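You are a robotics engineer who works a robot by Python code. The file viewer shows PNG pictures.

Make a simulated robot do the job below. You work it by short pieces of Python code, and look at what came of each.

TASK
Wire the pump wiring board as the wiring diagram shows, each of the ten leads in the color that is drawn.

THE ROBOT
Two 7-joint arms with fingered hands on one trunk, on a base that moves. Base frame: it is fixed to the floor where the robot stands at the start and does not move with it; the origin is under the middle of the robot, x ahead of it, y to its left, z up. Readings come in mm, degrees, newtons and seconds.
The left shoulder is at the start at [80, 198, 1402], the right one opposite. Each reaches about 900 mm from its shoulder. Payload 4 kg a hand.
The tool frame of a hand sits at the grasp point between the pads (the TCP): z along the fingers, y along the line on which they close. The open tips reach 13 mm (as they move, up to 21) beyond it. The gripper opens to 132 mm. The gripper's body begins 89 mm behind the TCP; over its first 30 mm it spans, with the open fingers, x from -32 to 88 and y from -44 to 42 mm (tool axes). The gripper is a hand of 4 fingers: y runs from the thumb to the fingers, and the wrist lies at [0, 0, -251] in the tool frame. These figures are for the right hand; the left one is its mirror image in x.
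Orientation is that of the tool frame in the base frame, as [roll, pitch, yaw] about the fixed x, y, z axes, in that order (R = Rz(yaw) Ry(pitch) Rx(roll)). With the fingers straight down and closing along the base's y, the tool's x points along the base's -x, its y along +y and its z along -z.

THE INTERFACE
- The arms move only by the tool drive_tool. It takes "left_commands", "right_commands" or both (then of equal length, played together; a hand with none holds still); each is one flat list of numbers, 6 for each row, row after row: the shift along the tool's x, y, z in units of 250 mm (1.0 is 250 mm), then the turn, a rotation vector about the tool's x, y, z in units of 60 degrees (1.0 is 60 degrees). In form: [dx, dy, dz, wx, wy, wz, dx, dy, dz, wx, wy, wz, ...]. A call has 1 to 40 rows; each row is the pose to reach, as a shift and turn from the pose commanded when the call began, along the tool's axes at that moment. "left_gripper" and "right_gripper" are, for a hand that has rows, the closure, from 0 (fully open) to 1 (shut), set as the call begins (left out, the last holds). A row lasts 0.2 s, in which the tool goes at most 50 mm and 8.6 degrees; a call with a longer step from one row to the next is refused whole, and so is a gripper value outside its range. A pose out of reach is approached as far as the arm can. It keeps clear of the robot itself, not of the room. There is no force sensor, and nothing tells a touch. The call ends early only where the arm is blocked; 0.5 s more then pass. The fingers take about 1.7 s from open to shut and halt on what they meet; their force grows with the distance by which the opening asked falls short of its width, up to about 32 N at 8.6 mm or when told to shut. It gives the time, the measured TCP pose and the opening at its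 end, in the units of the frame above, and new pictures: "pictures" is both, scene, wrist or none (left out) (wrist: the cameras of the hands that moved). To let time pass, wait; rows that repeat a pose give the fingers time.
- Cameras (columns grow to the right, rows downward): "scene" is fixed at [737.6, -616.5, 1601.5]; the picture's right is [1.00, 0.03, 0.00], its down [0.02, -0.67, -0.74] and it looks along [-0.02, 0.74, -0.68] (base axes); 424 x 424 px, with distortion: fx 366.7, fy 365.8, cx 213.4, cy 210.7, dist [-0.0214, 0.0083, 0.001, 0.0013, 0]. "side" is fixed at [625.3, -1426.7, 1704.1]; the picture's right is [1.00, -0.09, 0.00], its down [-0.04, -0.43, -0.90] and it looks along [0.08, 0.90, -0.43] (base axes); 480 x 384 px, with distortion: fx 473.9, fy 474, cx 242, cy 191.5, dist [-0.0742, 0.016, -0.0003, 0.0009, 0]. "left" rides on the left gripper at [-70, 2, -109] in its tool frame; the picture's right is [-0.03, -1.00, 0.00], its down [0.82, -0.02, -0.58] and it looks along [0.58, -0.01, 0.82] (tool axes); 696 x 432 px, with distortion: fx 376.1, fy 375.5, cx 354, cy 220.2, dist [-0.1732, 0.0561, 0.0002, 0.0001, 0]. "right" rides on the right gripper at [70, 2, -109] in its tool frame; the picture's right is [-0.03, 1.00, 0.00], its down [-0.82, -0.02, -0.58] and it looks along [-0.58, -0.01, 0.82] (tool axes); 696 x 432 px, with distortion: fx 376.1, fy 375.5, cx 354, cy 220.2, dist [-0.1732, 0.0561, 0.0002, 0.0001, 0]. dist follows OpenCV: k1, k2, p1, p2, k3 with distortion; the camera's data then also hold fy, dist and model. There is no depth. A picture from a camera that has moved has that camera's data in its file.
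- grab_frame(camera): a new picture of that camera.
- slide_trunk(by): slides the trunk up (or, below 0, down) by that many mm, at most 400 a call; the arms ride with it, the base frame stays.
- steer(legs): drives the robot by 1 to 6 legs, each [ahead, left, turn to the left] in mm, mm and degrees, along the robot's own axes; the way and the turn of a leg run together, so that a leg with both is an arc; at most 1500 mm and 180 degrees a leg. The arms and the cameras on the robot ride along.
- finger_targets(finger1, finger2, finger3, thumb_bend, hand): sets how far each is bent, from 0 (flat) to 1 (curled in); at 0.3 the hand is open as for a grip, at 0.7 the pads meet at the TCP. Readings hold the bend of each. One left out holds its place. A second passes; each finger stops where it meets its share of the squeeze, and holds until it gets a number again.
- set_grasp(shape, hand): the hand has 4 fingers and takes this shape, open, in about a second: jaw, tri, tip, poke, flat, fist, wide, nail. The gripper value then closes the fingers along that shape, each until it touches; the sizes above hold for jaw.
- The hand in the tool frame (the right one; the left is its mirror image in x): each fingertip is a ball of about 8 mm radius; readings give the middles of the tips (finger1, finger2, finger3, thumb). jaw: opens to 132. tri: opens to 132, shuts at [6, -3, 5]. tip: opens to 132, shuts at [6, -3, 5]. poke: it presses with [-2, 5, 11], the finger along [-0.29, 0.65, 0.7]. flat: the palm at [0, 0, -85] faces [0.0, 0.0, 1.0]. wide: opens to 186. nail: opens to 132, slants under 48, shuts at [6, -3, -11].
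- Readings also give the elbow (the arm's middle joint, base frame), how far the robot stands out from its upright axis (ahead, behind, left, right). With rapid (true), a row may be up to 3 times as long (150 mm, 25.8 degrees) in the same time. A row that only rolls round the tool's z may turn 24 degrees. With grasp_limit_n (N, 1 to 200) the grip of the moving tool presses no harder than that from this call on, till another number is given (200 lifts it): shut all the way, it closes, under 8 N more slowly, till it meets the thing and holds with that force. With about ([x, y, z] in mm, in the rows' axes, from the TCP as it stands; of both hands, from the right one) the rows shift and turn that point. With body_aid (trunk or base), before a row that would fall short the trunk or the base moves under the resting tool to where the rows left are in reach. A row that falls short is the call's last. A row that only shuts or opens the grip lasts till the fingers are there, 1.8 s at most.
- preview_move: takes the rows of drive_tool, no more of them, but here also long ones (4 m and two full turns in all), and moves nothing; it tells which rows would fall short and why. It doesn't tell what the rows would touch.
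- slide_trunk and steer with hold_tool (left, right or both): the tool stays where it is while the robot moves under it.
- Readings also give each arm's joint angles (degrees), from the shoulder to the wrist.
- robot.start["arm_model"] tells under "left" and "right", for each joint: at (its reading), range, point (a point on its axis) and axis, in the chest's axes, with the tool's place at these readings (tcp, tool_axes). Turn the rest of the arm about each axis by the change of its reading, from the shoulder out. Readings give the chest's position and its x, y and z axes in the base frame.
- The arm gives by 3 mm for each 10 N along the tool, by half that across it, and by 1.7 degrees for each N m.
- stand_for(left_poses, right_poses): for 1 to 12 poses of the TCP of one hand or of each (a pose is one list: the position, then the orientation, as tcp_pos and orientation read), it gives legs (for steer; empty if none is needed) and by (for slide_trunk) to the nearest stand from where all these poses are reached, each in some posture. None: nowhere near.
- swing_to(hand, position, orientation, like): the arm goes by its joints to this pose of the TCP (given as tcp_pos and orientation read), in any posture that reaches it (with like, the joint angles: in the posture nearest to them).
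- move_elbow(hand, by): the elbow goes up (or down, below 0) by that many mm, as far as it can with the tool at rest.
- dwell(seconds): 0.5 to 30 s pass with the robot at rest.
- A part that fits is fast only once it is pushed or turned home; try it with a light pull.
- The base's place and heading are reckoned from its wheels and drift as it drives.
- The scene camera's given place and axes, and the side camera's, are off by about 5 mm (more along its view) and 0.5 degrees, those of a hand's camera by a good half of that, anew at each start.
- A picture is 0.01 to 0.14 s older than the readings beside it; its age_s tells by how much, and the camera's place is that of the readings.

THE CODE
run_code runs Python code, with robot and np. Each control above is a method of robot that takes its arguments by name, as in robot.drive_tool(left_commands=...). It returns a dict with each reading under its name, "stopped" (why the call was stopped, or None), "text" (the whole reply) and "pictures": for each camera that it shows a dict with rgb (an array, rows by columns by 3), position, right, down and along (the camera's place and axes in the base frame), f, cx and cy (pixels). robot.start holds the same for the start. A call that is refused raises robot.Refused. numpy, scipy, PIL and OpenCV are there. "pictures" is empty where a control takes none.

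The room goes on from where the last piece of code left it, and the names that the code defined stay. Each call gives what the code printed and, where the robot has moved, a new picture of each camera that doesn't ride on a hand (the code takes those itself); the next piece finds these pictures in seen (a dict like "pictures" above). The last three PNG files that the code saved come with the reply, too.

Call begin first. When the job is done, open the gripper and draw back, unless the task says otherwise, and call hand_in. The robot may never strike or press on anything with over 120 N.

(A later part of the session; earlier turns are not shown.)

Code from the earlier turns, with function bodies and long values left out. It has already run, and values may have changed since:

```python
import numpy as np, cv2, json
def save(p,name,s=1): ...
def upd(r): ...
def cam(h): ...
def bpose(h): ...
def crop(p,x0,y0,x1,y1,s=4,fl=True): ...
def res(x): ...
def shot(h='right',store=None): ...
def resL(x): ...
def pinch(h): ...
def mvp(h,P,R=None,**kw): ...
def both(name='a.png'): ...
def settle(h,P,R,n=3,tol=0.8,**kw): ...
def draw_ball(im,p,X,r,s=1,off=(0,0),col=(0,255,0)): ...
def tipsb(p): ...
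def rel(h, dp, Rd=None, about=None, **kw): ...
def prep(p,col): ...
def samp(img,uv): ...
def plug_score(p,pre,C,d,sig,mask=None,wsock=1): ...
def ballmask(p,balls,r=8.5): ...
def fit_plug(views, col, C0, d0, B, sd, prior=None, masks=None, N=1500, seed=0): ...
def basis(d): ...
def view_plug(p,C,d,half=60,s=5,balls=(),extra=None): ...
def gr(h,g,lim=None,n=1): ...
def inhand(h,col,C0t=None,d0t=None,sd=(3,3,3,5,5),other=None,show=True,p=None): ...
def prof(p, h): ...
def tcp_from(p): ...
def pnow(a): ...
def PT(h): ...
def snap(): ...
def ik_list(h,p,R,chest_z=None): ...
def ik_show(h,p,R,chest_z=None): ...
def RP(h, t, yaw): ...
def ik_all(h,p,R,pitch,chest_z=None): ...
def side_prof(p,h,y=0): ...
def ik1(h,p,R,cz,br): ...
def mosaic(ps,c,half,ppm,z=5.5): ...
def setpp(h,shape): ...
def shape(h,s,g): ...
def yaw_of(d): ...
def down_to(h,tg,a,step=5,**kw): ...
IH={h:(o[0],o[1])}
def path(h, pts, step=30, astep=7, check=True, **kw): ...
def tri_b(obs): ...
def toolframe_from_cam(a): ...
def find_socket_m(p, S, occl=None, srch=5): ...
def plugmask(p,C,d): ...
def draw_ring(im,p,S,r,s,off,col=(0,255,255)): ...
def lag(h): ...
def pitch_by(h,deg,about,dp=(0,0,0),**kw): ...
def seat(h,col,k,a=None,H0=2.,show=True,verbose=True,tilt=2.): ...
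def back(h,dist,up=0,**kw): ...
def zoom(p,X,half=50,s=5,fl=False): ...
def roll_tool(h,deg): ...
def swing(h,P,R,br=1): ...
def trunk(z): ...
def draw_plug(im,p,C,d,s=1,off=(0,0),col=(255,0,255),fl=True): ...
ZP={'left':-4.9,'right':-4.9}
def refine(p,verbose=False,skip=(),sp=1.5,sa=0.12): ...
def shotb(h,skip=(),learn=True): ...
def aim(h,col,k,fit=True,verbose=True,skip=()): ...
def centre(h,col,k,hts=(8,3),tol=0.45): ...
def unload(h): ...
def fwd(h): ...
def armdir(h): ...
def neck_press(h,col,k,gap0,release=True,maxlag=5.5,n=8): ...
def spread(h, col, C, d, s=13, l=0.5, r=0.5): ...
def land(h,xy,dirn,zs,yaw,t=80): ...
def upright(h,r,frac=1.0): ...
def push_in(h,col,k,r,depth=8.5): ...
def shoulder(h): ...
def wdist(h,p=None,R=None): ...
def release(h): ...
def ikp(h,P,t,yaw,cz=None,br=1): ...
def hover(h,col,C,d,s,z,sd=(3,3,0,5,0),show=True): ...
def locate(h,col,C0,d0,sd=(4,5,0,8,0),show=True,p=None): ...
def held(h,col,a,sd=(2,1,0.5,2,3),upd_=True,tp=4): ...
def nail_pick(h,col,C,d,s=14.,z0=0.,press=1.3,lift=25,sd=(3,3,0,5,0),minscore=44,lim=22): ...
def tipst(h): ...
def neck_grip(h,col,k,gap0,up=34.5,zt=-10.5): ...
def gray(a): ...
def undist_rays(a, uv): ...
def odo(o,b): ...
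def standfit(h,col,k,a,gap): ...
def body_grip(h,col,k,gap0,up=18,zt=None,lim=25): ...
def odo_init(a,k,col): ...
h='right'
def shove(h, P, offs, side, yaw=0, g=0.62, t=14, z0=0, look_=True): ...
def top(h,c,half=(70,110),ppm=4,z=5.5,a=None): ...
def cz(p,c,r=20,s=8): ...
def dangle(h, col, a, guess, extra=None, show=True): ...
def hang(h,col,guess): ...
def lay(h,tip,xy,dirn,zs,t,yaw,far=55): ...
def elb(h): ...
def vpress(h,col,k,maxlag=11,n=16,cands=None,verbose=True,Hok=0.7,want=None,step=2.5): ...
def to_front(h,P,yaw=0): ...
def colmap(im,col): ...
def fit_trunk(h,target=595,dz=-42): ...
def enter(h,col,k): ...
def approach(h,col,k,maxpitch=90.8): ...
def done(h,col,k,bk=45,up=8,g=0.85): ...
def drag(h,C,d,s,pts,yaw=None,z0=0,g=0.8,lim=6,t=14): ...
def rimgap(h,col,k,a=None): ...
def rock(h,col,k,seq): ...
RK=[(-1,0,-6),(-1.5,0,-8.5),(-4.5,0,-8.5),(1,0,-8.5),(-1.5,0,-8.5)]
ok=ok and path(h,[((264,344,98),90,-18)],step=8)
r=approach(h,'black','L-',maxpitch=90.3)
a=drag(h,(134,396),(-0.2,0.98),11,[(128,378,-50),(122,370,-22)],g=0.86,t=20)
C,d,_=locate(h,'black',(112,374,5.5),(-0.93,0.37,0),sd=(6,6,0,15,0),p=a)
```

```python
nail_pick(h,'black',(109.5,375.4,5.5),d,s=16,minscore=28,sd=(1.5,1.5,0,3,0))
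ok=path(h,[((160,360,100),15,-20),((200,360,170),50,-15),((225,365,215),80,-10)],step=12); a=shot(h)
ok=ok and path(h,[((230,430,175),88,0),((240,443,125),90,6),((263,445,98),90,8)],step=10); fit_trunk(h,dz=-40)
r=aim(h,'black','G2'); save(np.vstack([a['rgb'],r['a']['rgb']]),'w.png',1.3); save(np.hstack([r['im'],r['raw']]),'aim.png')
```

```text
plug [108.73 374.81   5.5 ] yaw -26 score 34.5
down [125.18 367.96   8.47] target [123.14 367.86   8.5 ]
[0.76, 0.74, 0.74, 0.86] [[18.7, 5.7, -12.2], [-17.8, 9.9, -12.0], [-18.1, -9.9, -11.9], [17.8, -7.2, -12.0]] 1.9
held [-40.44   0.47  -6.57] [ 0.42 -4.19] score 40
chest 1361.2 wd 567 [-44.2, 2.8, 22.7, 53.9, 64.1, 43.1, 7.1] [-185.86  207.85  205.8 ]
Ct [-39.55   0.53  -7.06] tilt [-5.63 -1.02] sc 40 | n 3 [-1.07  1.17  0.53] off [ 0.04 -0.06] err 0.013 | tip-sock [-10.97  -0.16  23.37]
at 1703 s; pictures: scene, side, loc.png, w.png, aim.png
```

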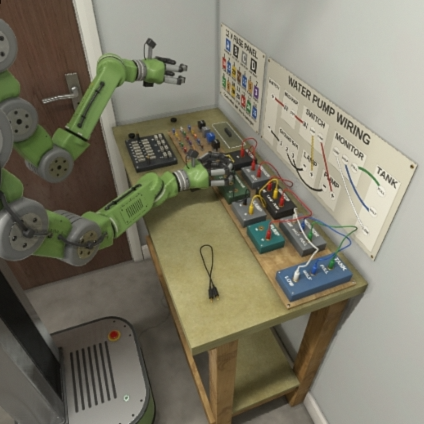

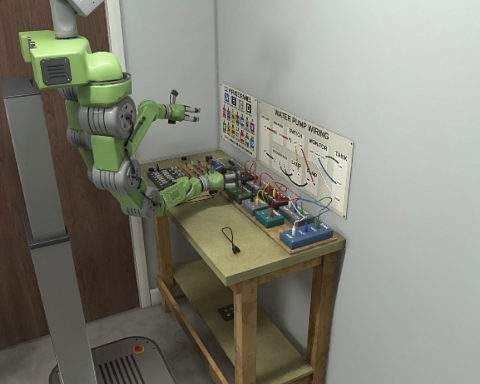

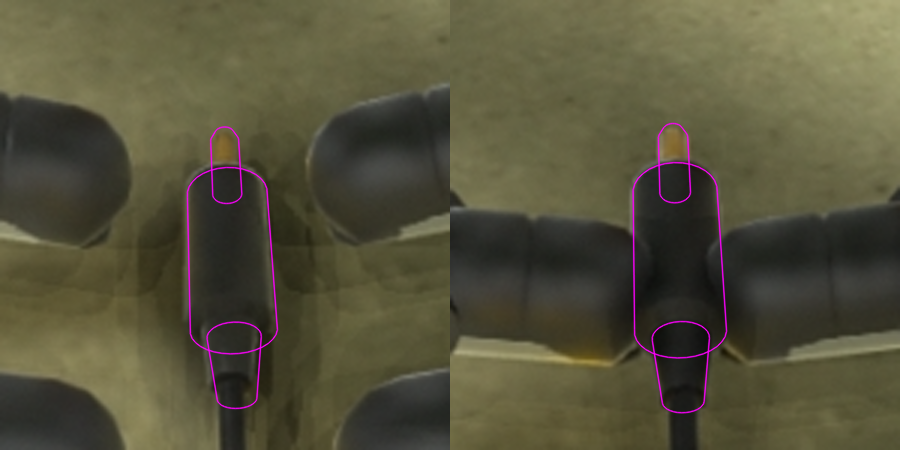

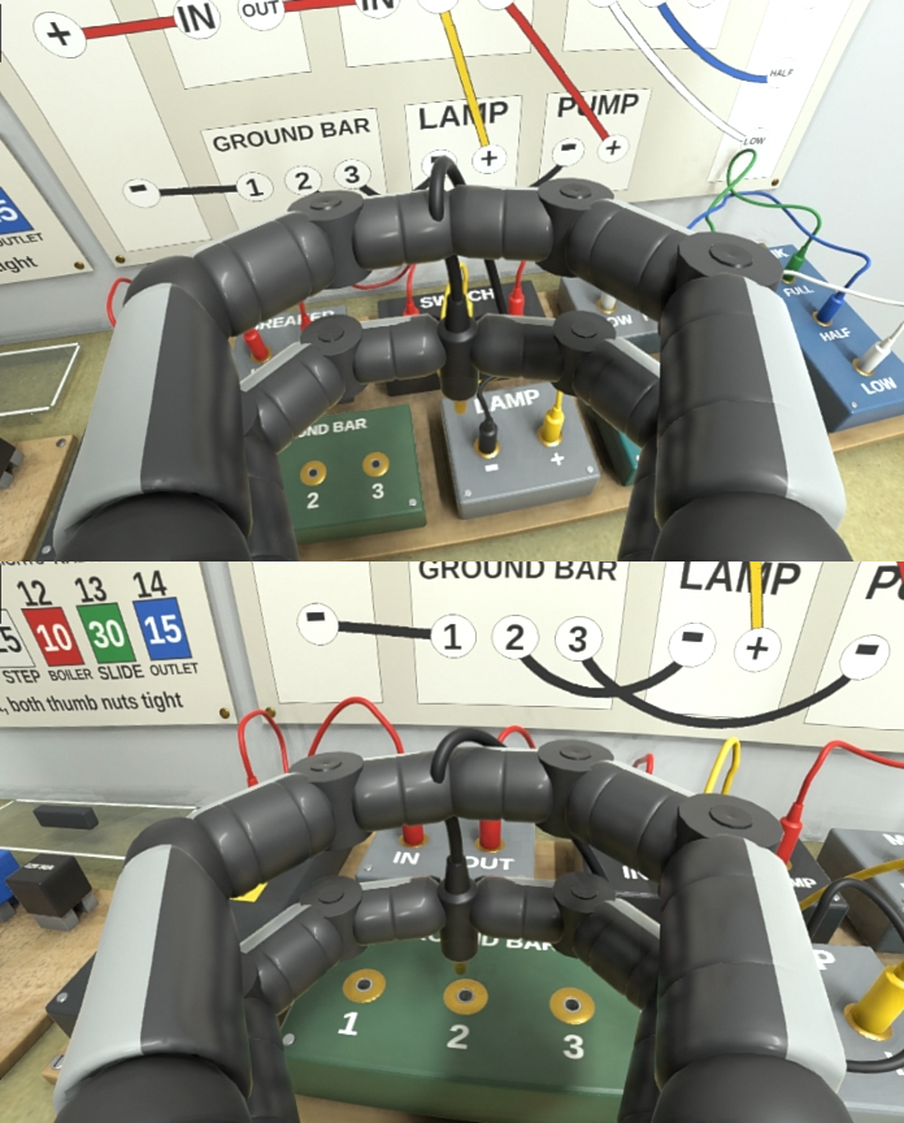

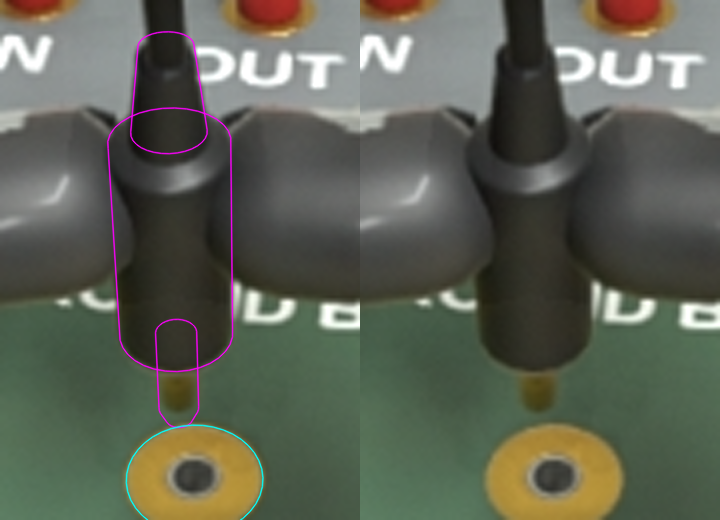

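```python
a=shotb(h); pp,RR=toolframe_from_cam(a); tb=pp+a['tips']@RR.T; print(a['tips'])
ims=[]
for tz,zc in [(0.0,-6),(0.1,-5),(0.2,-4),(0.3,-3)]:
    dt=np.array([-1,0,tz]); dt/=np.linalg.norm(dt); Ct=np.array([-39.5,0.5,zc]); B=np.vstack([RR.T,RR[:,1],np.cross(RR[:,1],RR@dt)])
    C,d,s=fit_plug([a],'black',pp+RR@Ct,RR@dt,B,(2,1,2,2,3),masks=[ballmask(a,tb,8.2)],N=900); Ct2,dt2=RR.T@(C-pp),RR.T@d; print(Ct2,np.degrees(dt2[1:]),s,'zp',Ct2[2]+dt2[2]*(-18-Ct2[0])/dt2[0])
    im=crop(a,310,215,400,345,4,False); draw_plug(im,a,C,d,4,(310,215),fl=False); ims.append(im)
save(np.hstack(ims),'aim.png'); save(np.hstack([cz(seen['scene'],(250,200),40,8),cz(seen['side'],(250,195),40,8)]),'z.png')
```

```text
[[ 18.1   3.7 -12.9]
 [-17.8   9.9 -12. ]
 [-18.1  -9.9 -11.9]
 [ 18.1  -5.  -13. ]]
[-39.95   0.56  -6.62] [ 0.46 -5.92] 39.03680165751169 zp -4.341227920541499
[-38.75   0.57  -7.12] [ 0.32 -0.72] 40.33924847276107 zp -6.856490170052271
[-38.44   0.56  -7.46] [0.3 0.6] 37.515003130750216 zp -7.668902317639047
[-43.84   0.58  -5.6 ] [ 0.43 15.45] 36.27873639457825 zp -12.834417956597457
at 1707 s; pictures: aim.png, z.png
```

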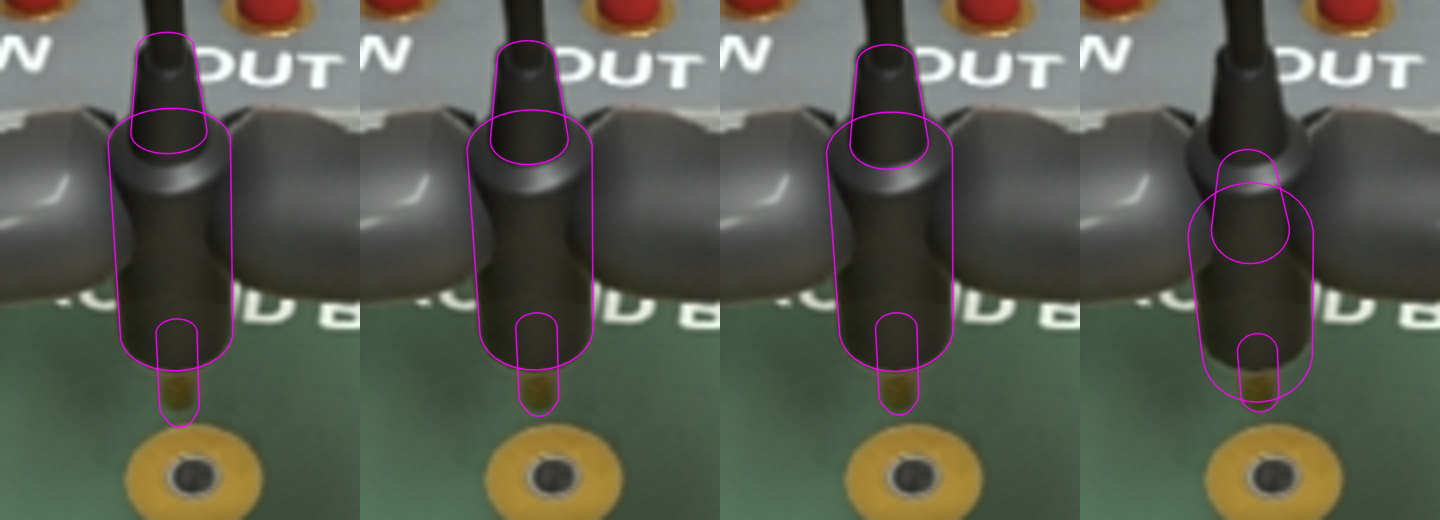

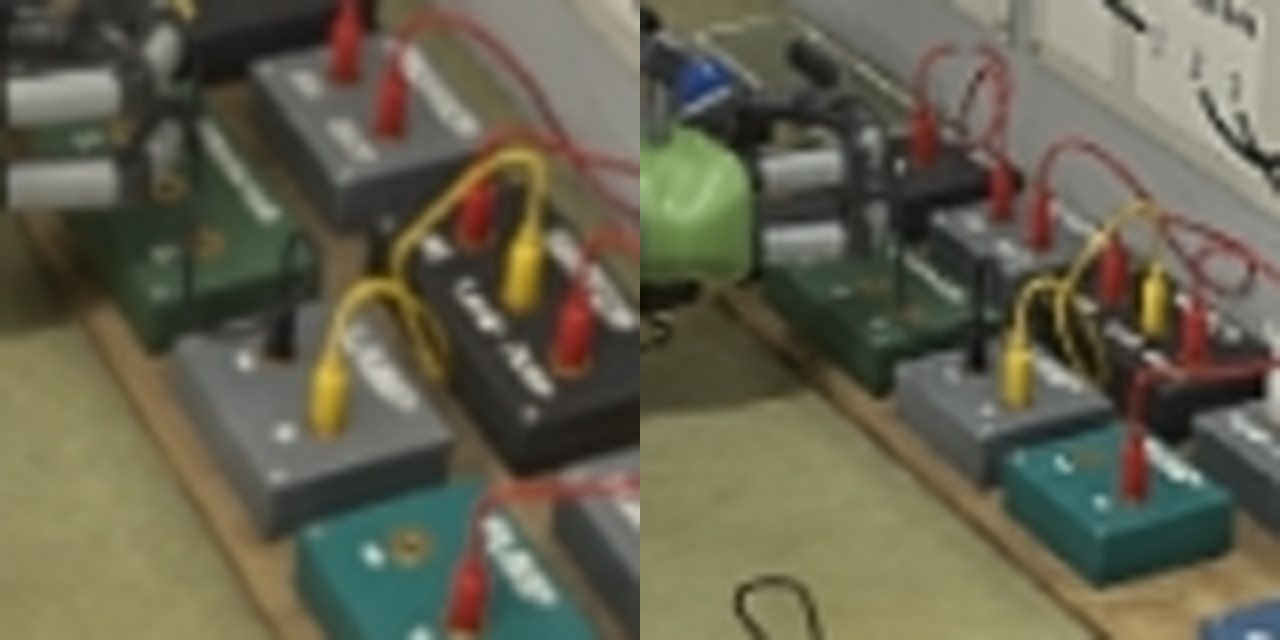

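```python
IH[h]=(np.array([-38.7,0.57,-7.1]),np.array([-1,0.005,-0.01]))
ok=path(h,[((240,430,150),88,5),((235,360,205),85,-5)],step=12); a=shot(h); s1=cam('scene')
ok=ok and path(h,[((255,300,215),85,-5),((305,305,215),85,-5),((320,360,205),85,0)],step=12); b=shot(h); s2=cam('scene')
ok=ok and path(h,[((305,420,170),88,5),((268,444,115),90,8)],step=10); c=shot(h); s3=cam('scene'); print(ok)
save(np.hstack([cz(s,(250,190),45,5) for s in (s1,s2,s3)]),'z.png'); save(np.vstack([np.hstack([a['rgb'],b['rgb']]),np.hstack([c['rgb'],c['rgb']*0])]),'w.png')
```

```text
True
at 1721 s; pictures: scene, side, z.png, w.png
```

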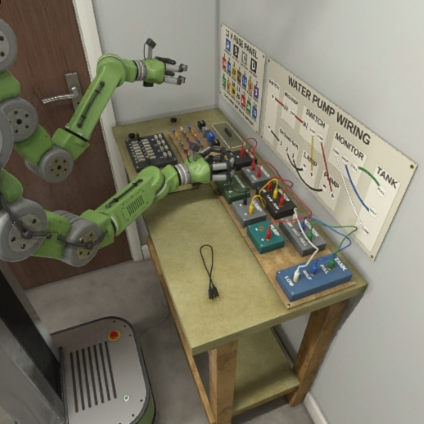

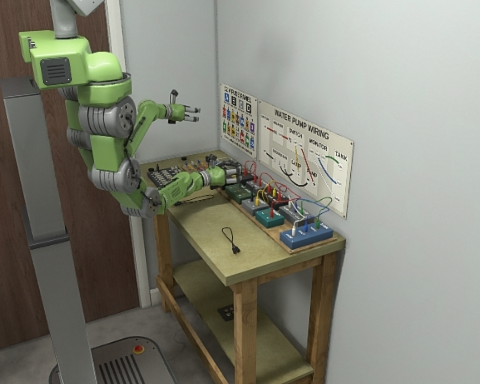

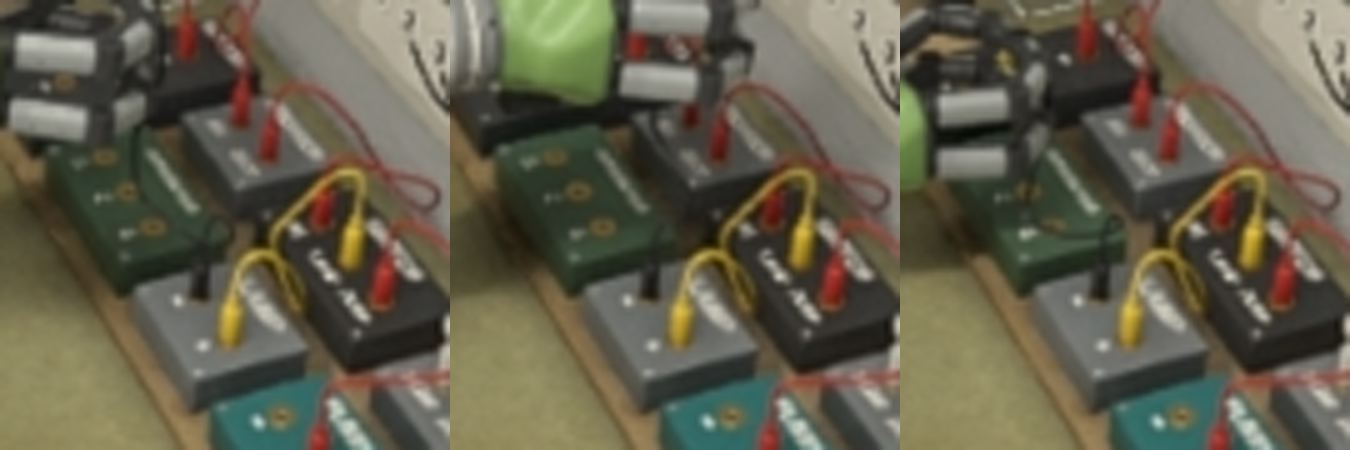

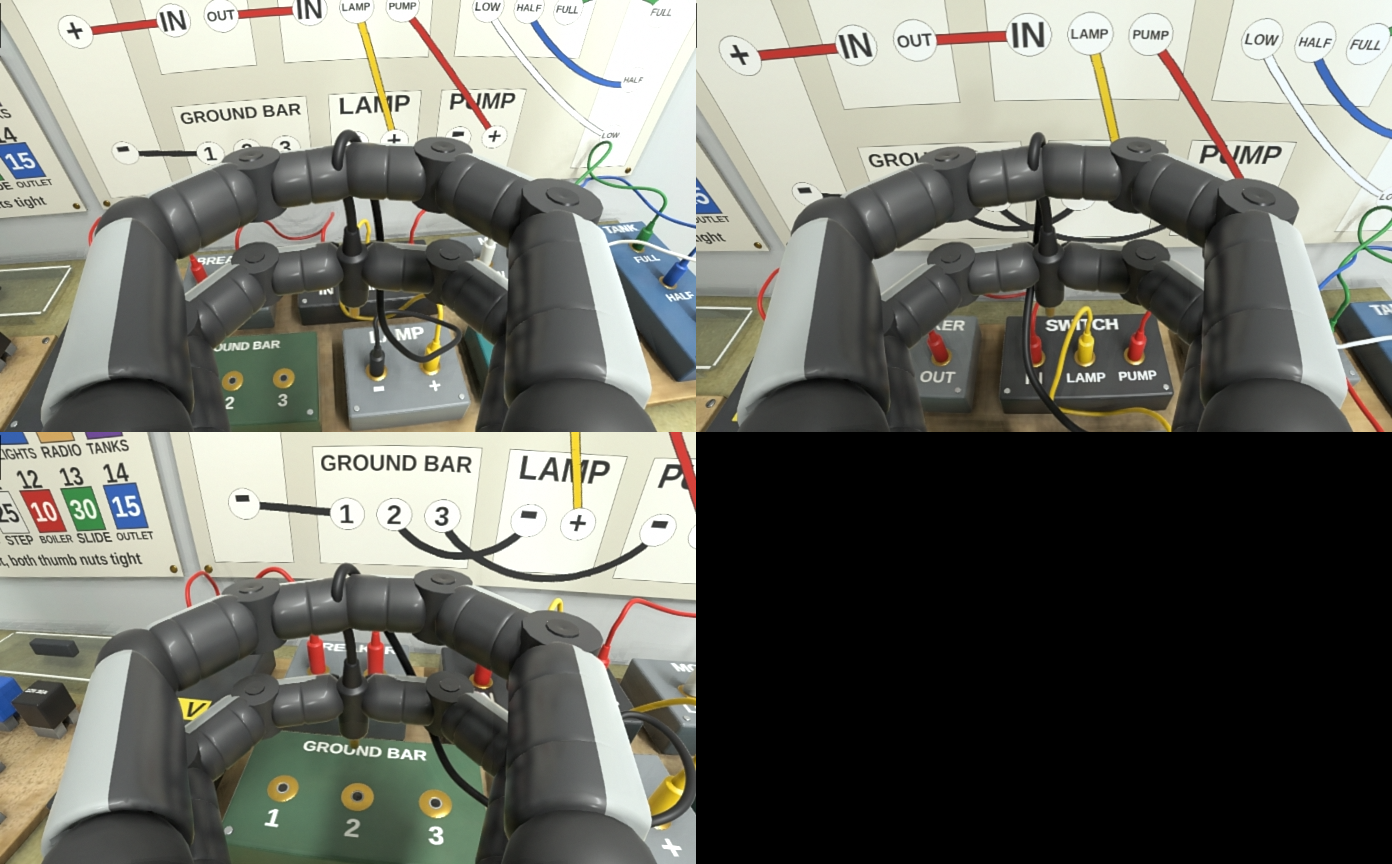

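```python
h='right'
r=aim(h,'black','G2',fit=False)
save(r['a']['rgb'],'w.png',1.4); save(np.hstack([r['im'],r['raw']]),'aim.png')
print(IH[h],ZP,elb(h),wdist(h))
```

```text
Ct [-38.7    0.57  -7.1 ] tilt [-0.72 -0.17] sc 0 | n 3 [-0.03  1.39  0.18] off [ 0.01 -0.08] err 0.018 | tip-sock [-5.32 -0.34 42.59]
(array([-38.7 ,   0.57,  -7.1 ]), array([-1.  ,  0.01, -0.01])) {'left': -4.9, 'right': -4.9} [-189.36  208.57  204.2 ] 555.6522028382287
at 1721 s; pictures: w.png, aim.png
```

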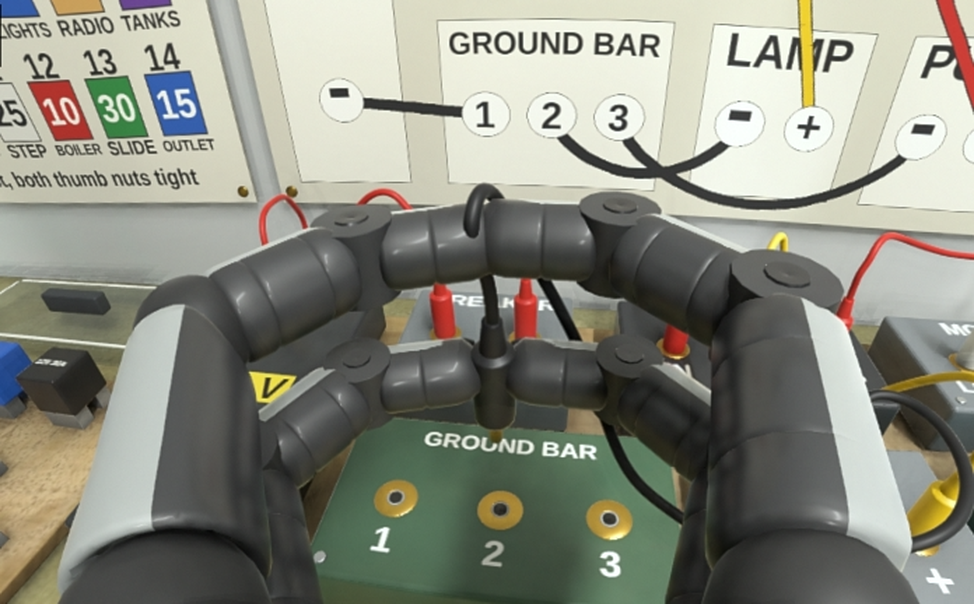

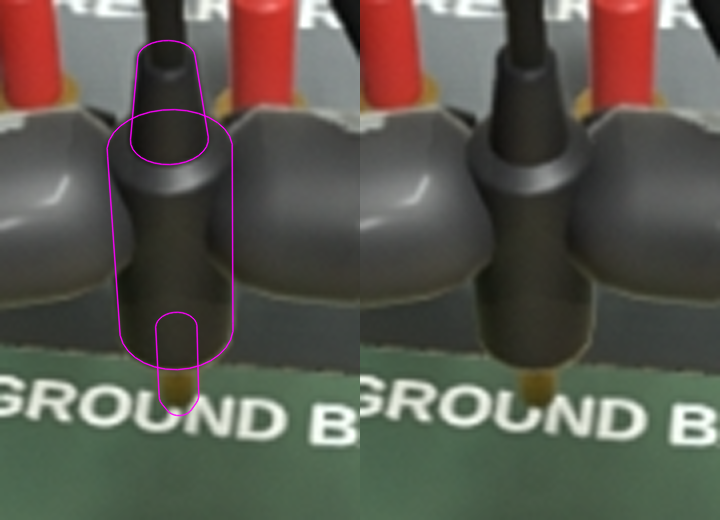

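```python
rel(h,r['S']+[0,0,18]-r['tip'],step=8); r=aim(h,'black','G2',fit=False); im0=r['im']
rel(h,r['S']+[0,0,7]-r['tip'],step=8); r=aim(h,'black','G2',fit=False)
save(r['a']['rgb'],'w.png',1.4); save(np.hstack([im0,r['im'],r['raw']]),'aim.png')
```

```text
Ct [-38.7    0.57  -7.1 ] tilt [-0.69 -0.19] sc 0 | n 3 [ 0.83  0.28 -0.56] off [0.01 0.01] err 0.014 | tip-sock [ 1.27  0.12 18.71]
Ct [-38.7    0.57  -7.1 ] tilt [-0.76 -0.29] sc 0 | n 3 [-0.4   0.62  0.32] off [ 0.02 -0.06] err 0.015 | tip-sock [-0.99 -0.03  6.73]
at 1722 s; pictures: scene, side, w.png, aim.png
```

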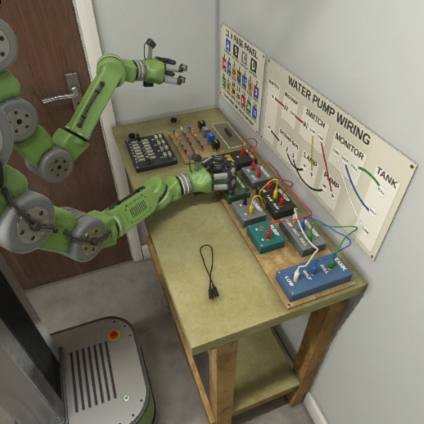

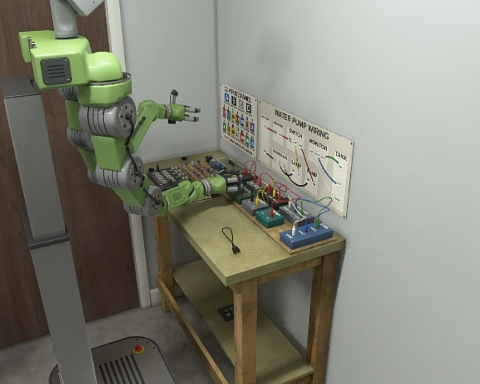

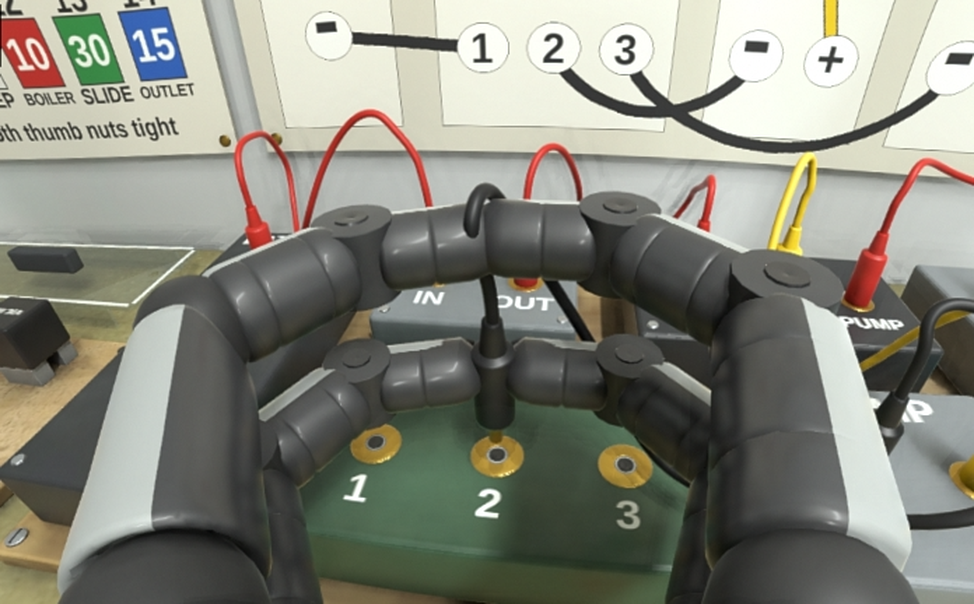

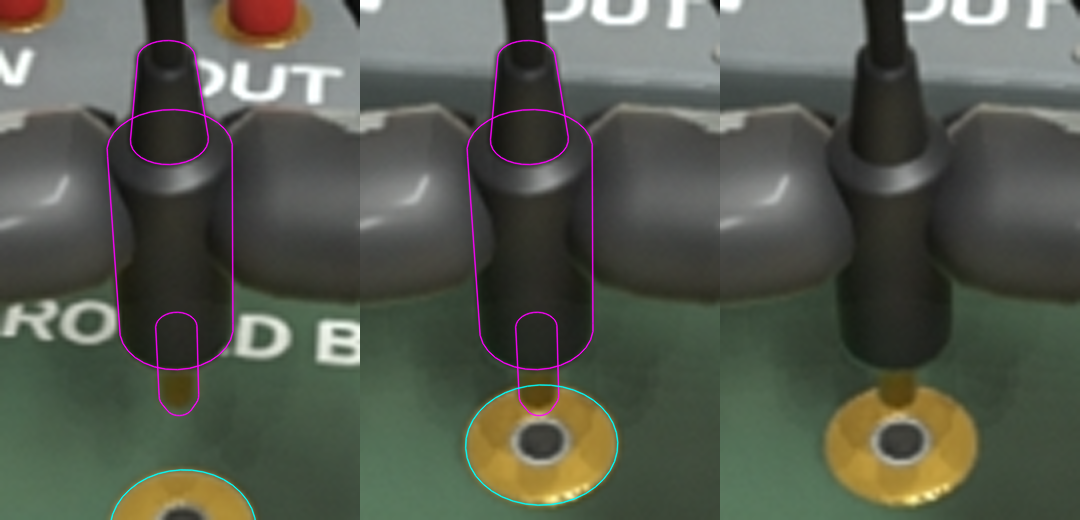

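```python
H=enter(h,'black','G2'); print(H)
r=aim(h,'black','G2',fit=False,skip=('G2',)); save(np.hstack([r['im'],r['raw']]),'aim.png')
```

```text
Ct [-38.7    0.57  -7.1 ] tilt [-0.75 -0.2 ] sc 0 | n 2 [-0.34  0.89  0.93] off [ 0.02 -0.01] err 0.018 | tip-sock [0.19 0.89 2.59]
lag [1.17 2.37 1.16] tip-sock [-0.86 -1.5  -2.02] [-0.59 -0.42 -5.69] H 6.6
after entry [-0.58 -0.42 -5.69]
6.627705344411522
Ct [-38.7    0.57  -7.1 ] tilt [-0.51 -0.08] sc 0 | n 0 [-0.25  0.76  0.5 ] off [0.08 0.58] err 0.014 | tip-sock [-0.59 -0.42 -5.69]
at 1726 s; pictures: scene, side, push.png, aim.png
```

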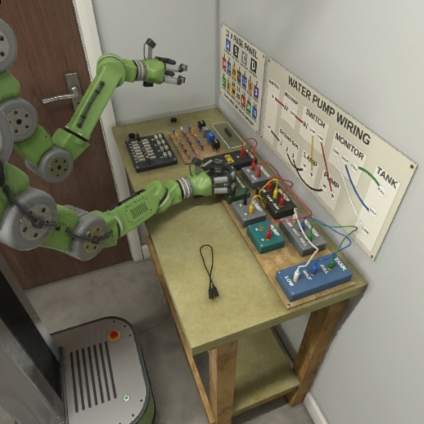

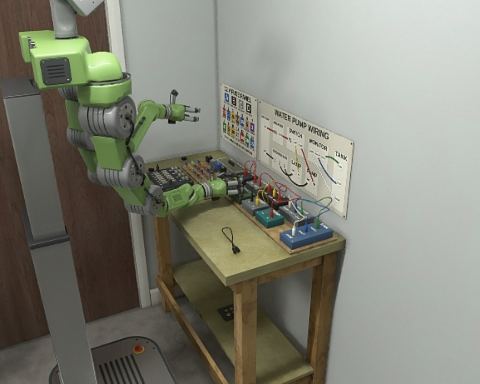

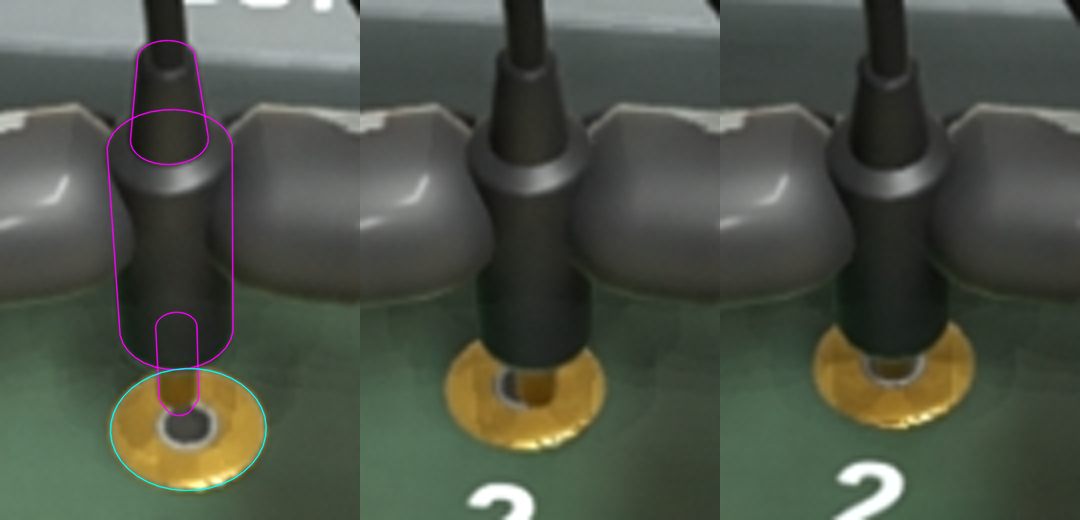

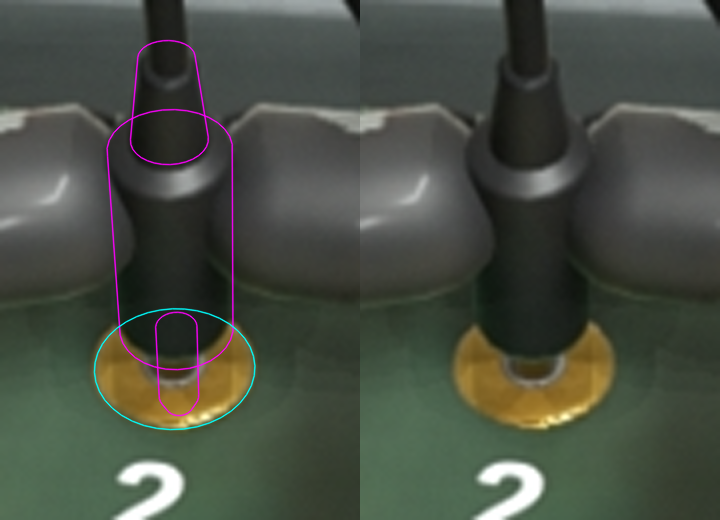

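```python
vpress(h,'black','G2',Hok=1.0,g0=8.5)
```

```text
stand gap 7.7 lean [-1.49  0.17] sc 36 H0 6.6
down/load: 0.8/1.7(0.3,-0.3)H6.2 1.6/3.4(0.1,0.2)H5.2 2.1/5.4(-0.1,0.2)H4.7 3.5/6.5(0.4,-0.1)H2.9 3.8/8.7(0.5,0.1)H3.4 4.0/10.8(0.3,0.2)H3.0 4.0/11.0(0.2,0.2)H3.0 4.0/11.0(-0.2,0.1)H2.9 4.0/11.0(-0.2,0.1)H2.8 4.1/11.0(-0.2,0.1)H2.9 4.1/11.0(0.4,-0.1)H3.0 4.2/10.9(0.1,-0.2)H2.8 4.3/10.9(0.0,0.3)H2.9 4.4/11.0(0.4,-0.0)H2.8 5.0/10.4(1.7,-0.2)H3.0 5.4/10.6(2.0,-0.3)H2.8 (90, 7)
at 1737 s; pictures: scene, side, w.png, press.png
```

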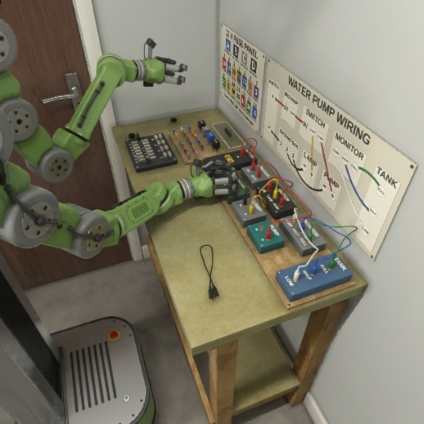

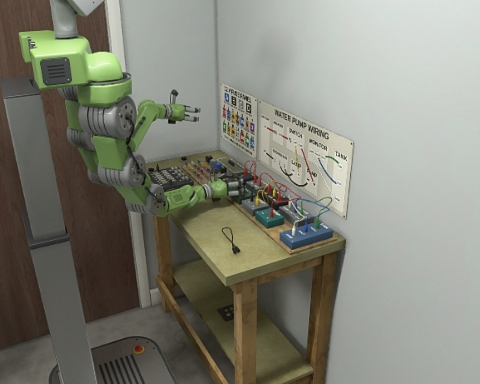

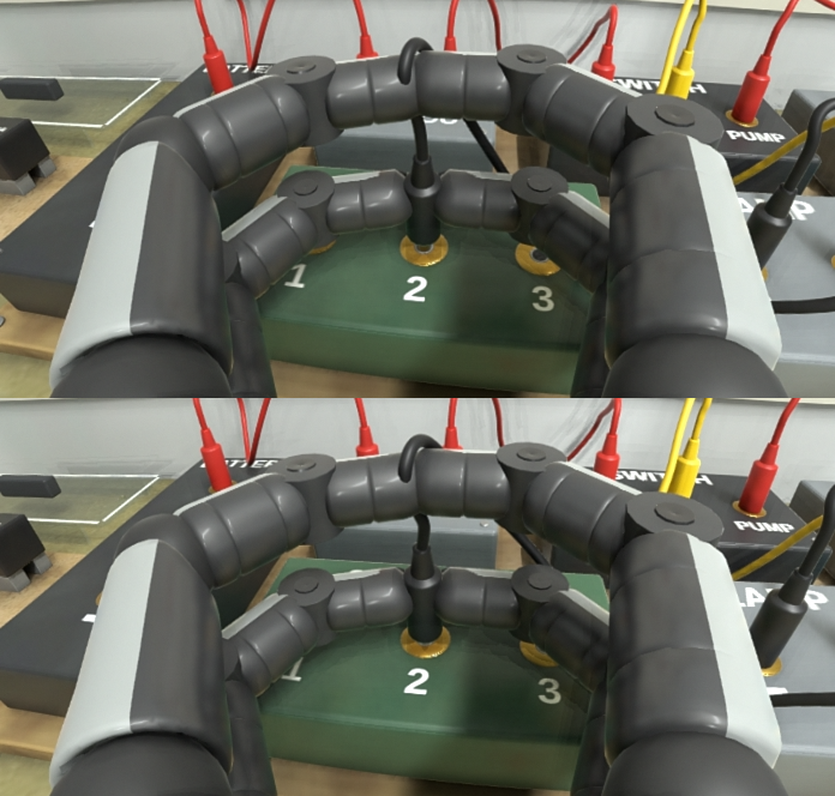

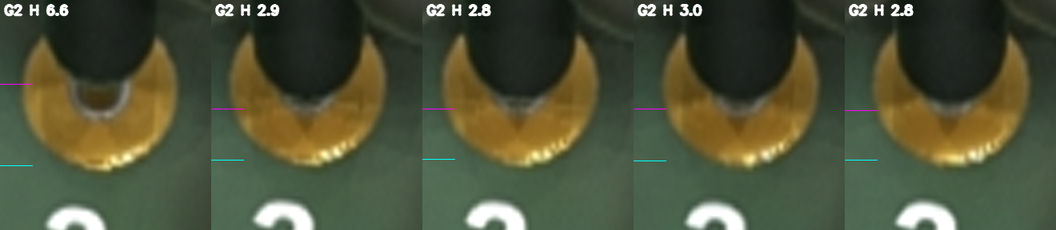

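```python
print(RK, lag(h), bpose(h), elb(h))
a=shotb(h,skip=('G2',),learn=False); C,d,s,S=standfit(h,'black','G2',a,4); pp,RR=toolframe_from_cam(a)
print(C-S,d,s, RR.T@(C-pp), RR.T@d)
im=crop(a,300,190,410,340,5,False); raw=im.copy(); draw_plug(im,a,C,d,5,(300,190),fl=False); save(np.hstack([im,raw]),'aim.png')
print(robot.start.keys())
```

```text
[(-1, 0, -6), (-1.5, 0, -8.5), (-4.5, 0, -8.5), (1, 0, -8.5), (-1.5, 0, -8.5)] (array([3.15, 2.05, 1.44]), array([ 0.38,  0.12, -0.3 ])) (array([287.96, 447.02,  79.9 ]), array([[ 0.  ,  0.13,  0.99],
       [-0.01, -0.99,  0.13],
       [ 1.  , -0.01, -0.  ]])) [-173.02  221.73  207.4 ]
[ 0.3  -0.05  2.7 ] [-0.04  0.01 -1.  ] 42.13807851028512 [-37.3    0.34  -8.73] [-1.   -0.01 -0.04]
dict_keys(['stopped', 'text', 'time', 'left_tcp_pos', 'left_orientation', 'left_finger_gap', 'left_shape', 'left_bend', 'left_fingertips', 'left_joint angles', 'left_elbow', 'right_tcp_pos', 'right_orientation', 'right_finger_gap', 'right_shape', 'right_bend', 'right_fingertips', 'right_joint angles', 'right_elbow', 'trunk travel left (down, up)', 'robot x, y, heading', 'stands out', 'chest position', 'chest axes', 'pictures', 'arm_model'])
at 1737 s; pictures: aim.png
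```

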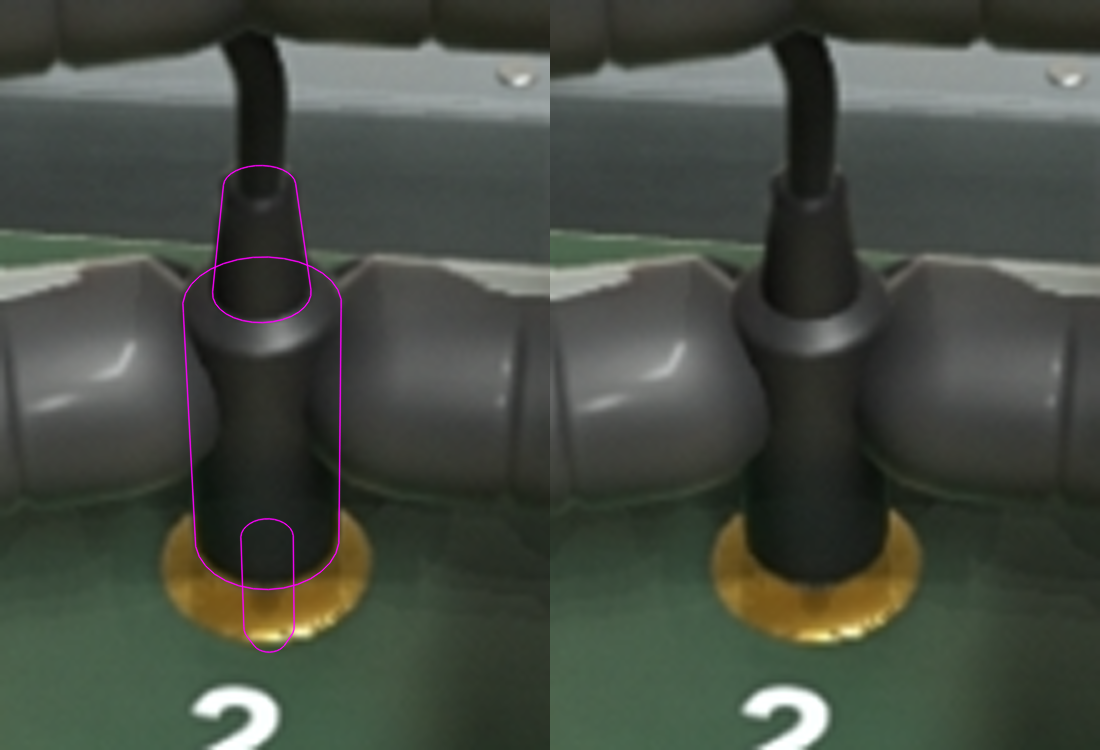

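```python
gr(h,0.85,lim=200); upd(robot.dwell(seconds=0.5))
a=shotb(h,skip=('G2',),learn=False); save(a['rgb'],'w0.png',1.2); print(rimgap(h,'black','G2',a)[0])
g=body_grip(h,'black','G2',3.0,up=19)
a=shotb(h,skip=('G2',),learn=False); save(a['rgb'],'w.png',1.2); print(rimgap(h,'black','G2',a)[0])
```

```text
2.3257851270766716
gap 3.3 sc 45 d [-0.06 -0.  ] corr [ 0.98 -0.54 -0.62]
gap 3.0 sc 43 d [-0.06 -0.  ] corr [-1.57  0.75  0.5 ]
4.8915018176161755
at 1743 s; pictures: scene, side, w0.png, w.png
```

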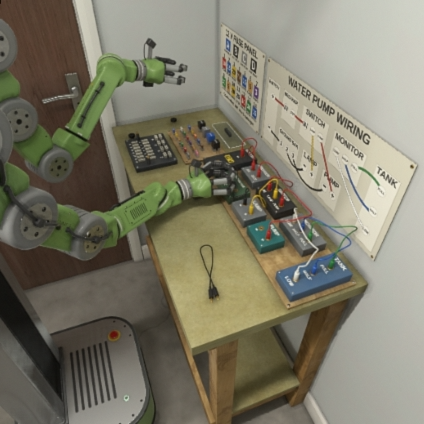

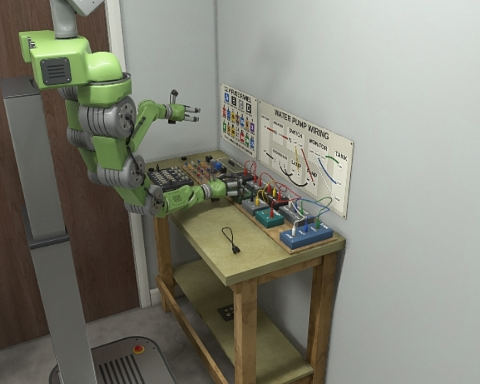

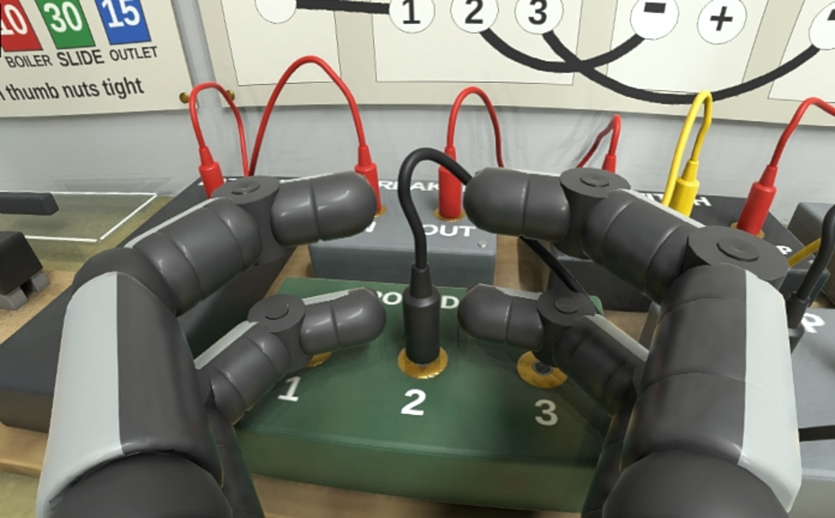

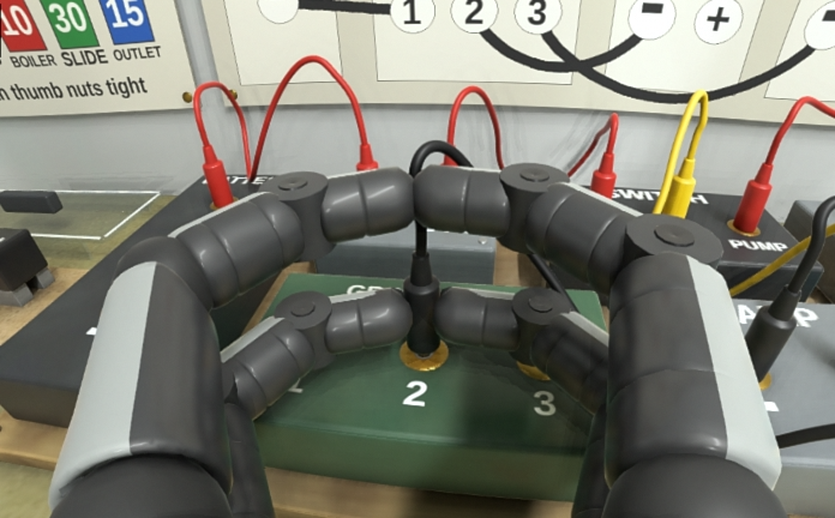

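```python
vpress(h,'black','G2',Hok=1.0,g0=4.5)
```

```text
stand gap 3.7 lean [ 2.07 -0.75] sc 41 H0 4.8
down/load: 0.0/2.5(-0.4,0.5)H4.9 0.0/5.0(-0.6,0.5)H4.8 3.4/4.1(-1.1,0.5)H2.0 4.3/5.7(-1.5,0.5)H1.0 4.4/7.9(-1.3,0.4)H1.1 4.6/10.2(-1.3,0.6)H1.0 5.1/8.7(-1.5,0.7)H1.0 5.2/11.0(-1.4,0.7)H1.0 5.5/10.7(-1.3,0.5)H1.1 5.5/11.0(-1.3,0.6)H1.0 (77, 8)
at 1751 s; pictures: scene, side, w.png, press.png
```

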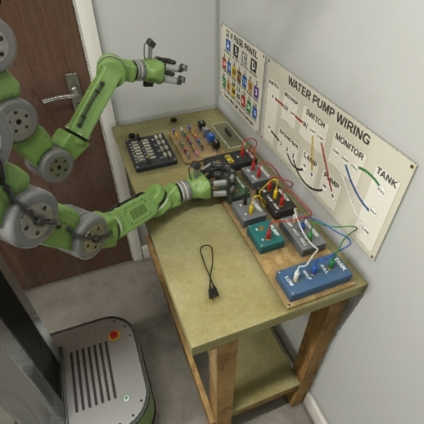

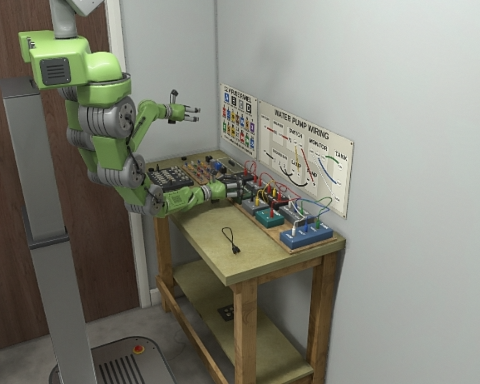

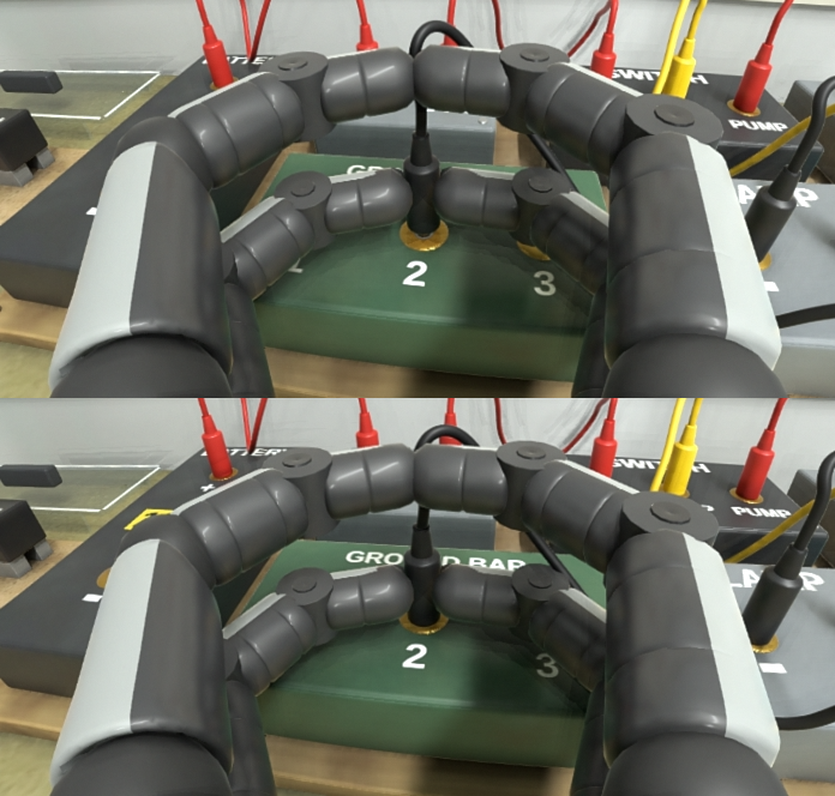

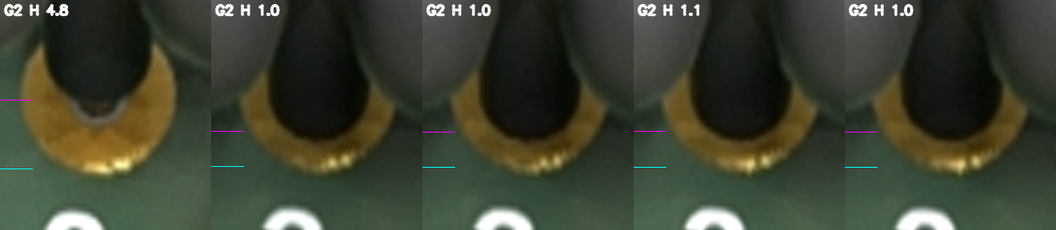

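```python
a=done(h,'black','G2',bk=50,up=10,g=0.85); save(a['rgb'],'w.png',1.4)
C,d,s,S=standfit(h,'black','G2',a,0.5); print(C-S,d,s)
C,d,s,S=standfit(h,'black','L-',a,0.5); print(C-S,d,s, rimgap(h,'black','L-',a)[0])
```

```text
G2 after release H 0.6, from afar 1.1
[-0.07 -0.04  1.87] [ 0.01  0.01 -1.  ] 39.897766777570894
[0.56 0.56 5.85] [-0.06 -0.06 -1.  ] 20.171835492638127 1.1873042146353234
at 1755 s; pictures: scene, side, g.png, w.png
```

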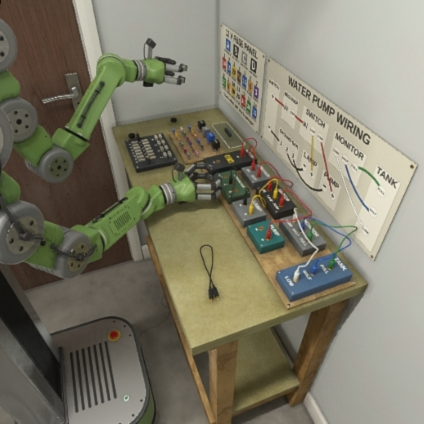

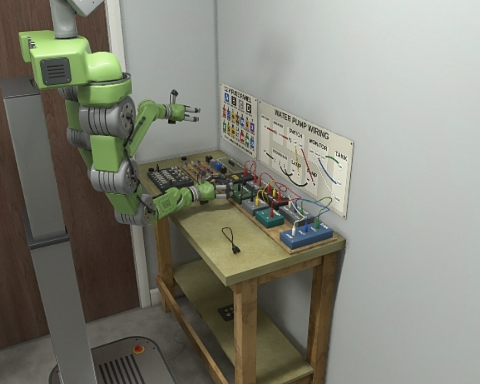

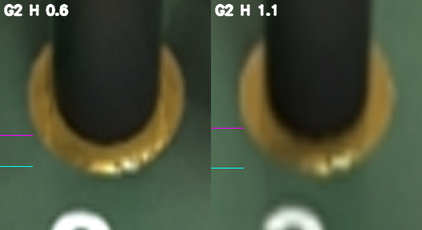

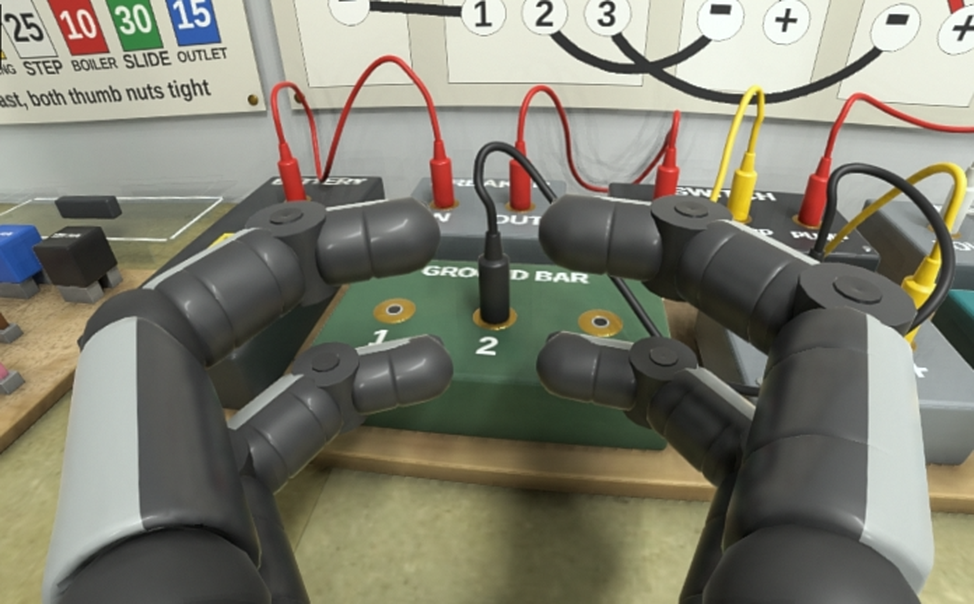

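```python
back(h,20,10,step=12)
ok=to_front(h,(110,150,150),yaw=0)
a=top(h,(110,160),half=(90,130),ppm=4); save(a['rgb'],'w.png',1.3)
```

```text
True [-3.0, -32.5, 83.9, 58.1, 135.2, 126.8, -132.5] 1389.3
at 1762 s; pictures: scene, side, top.png, w.png
```

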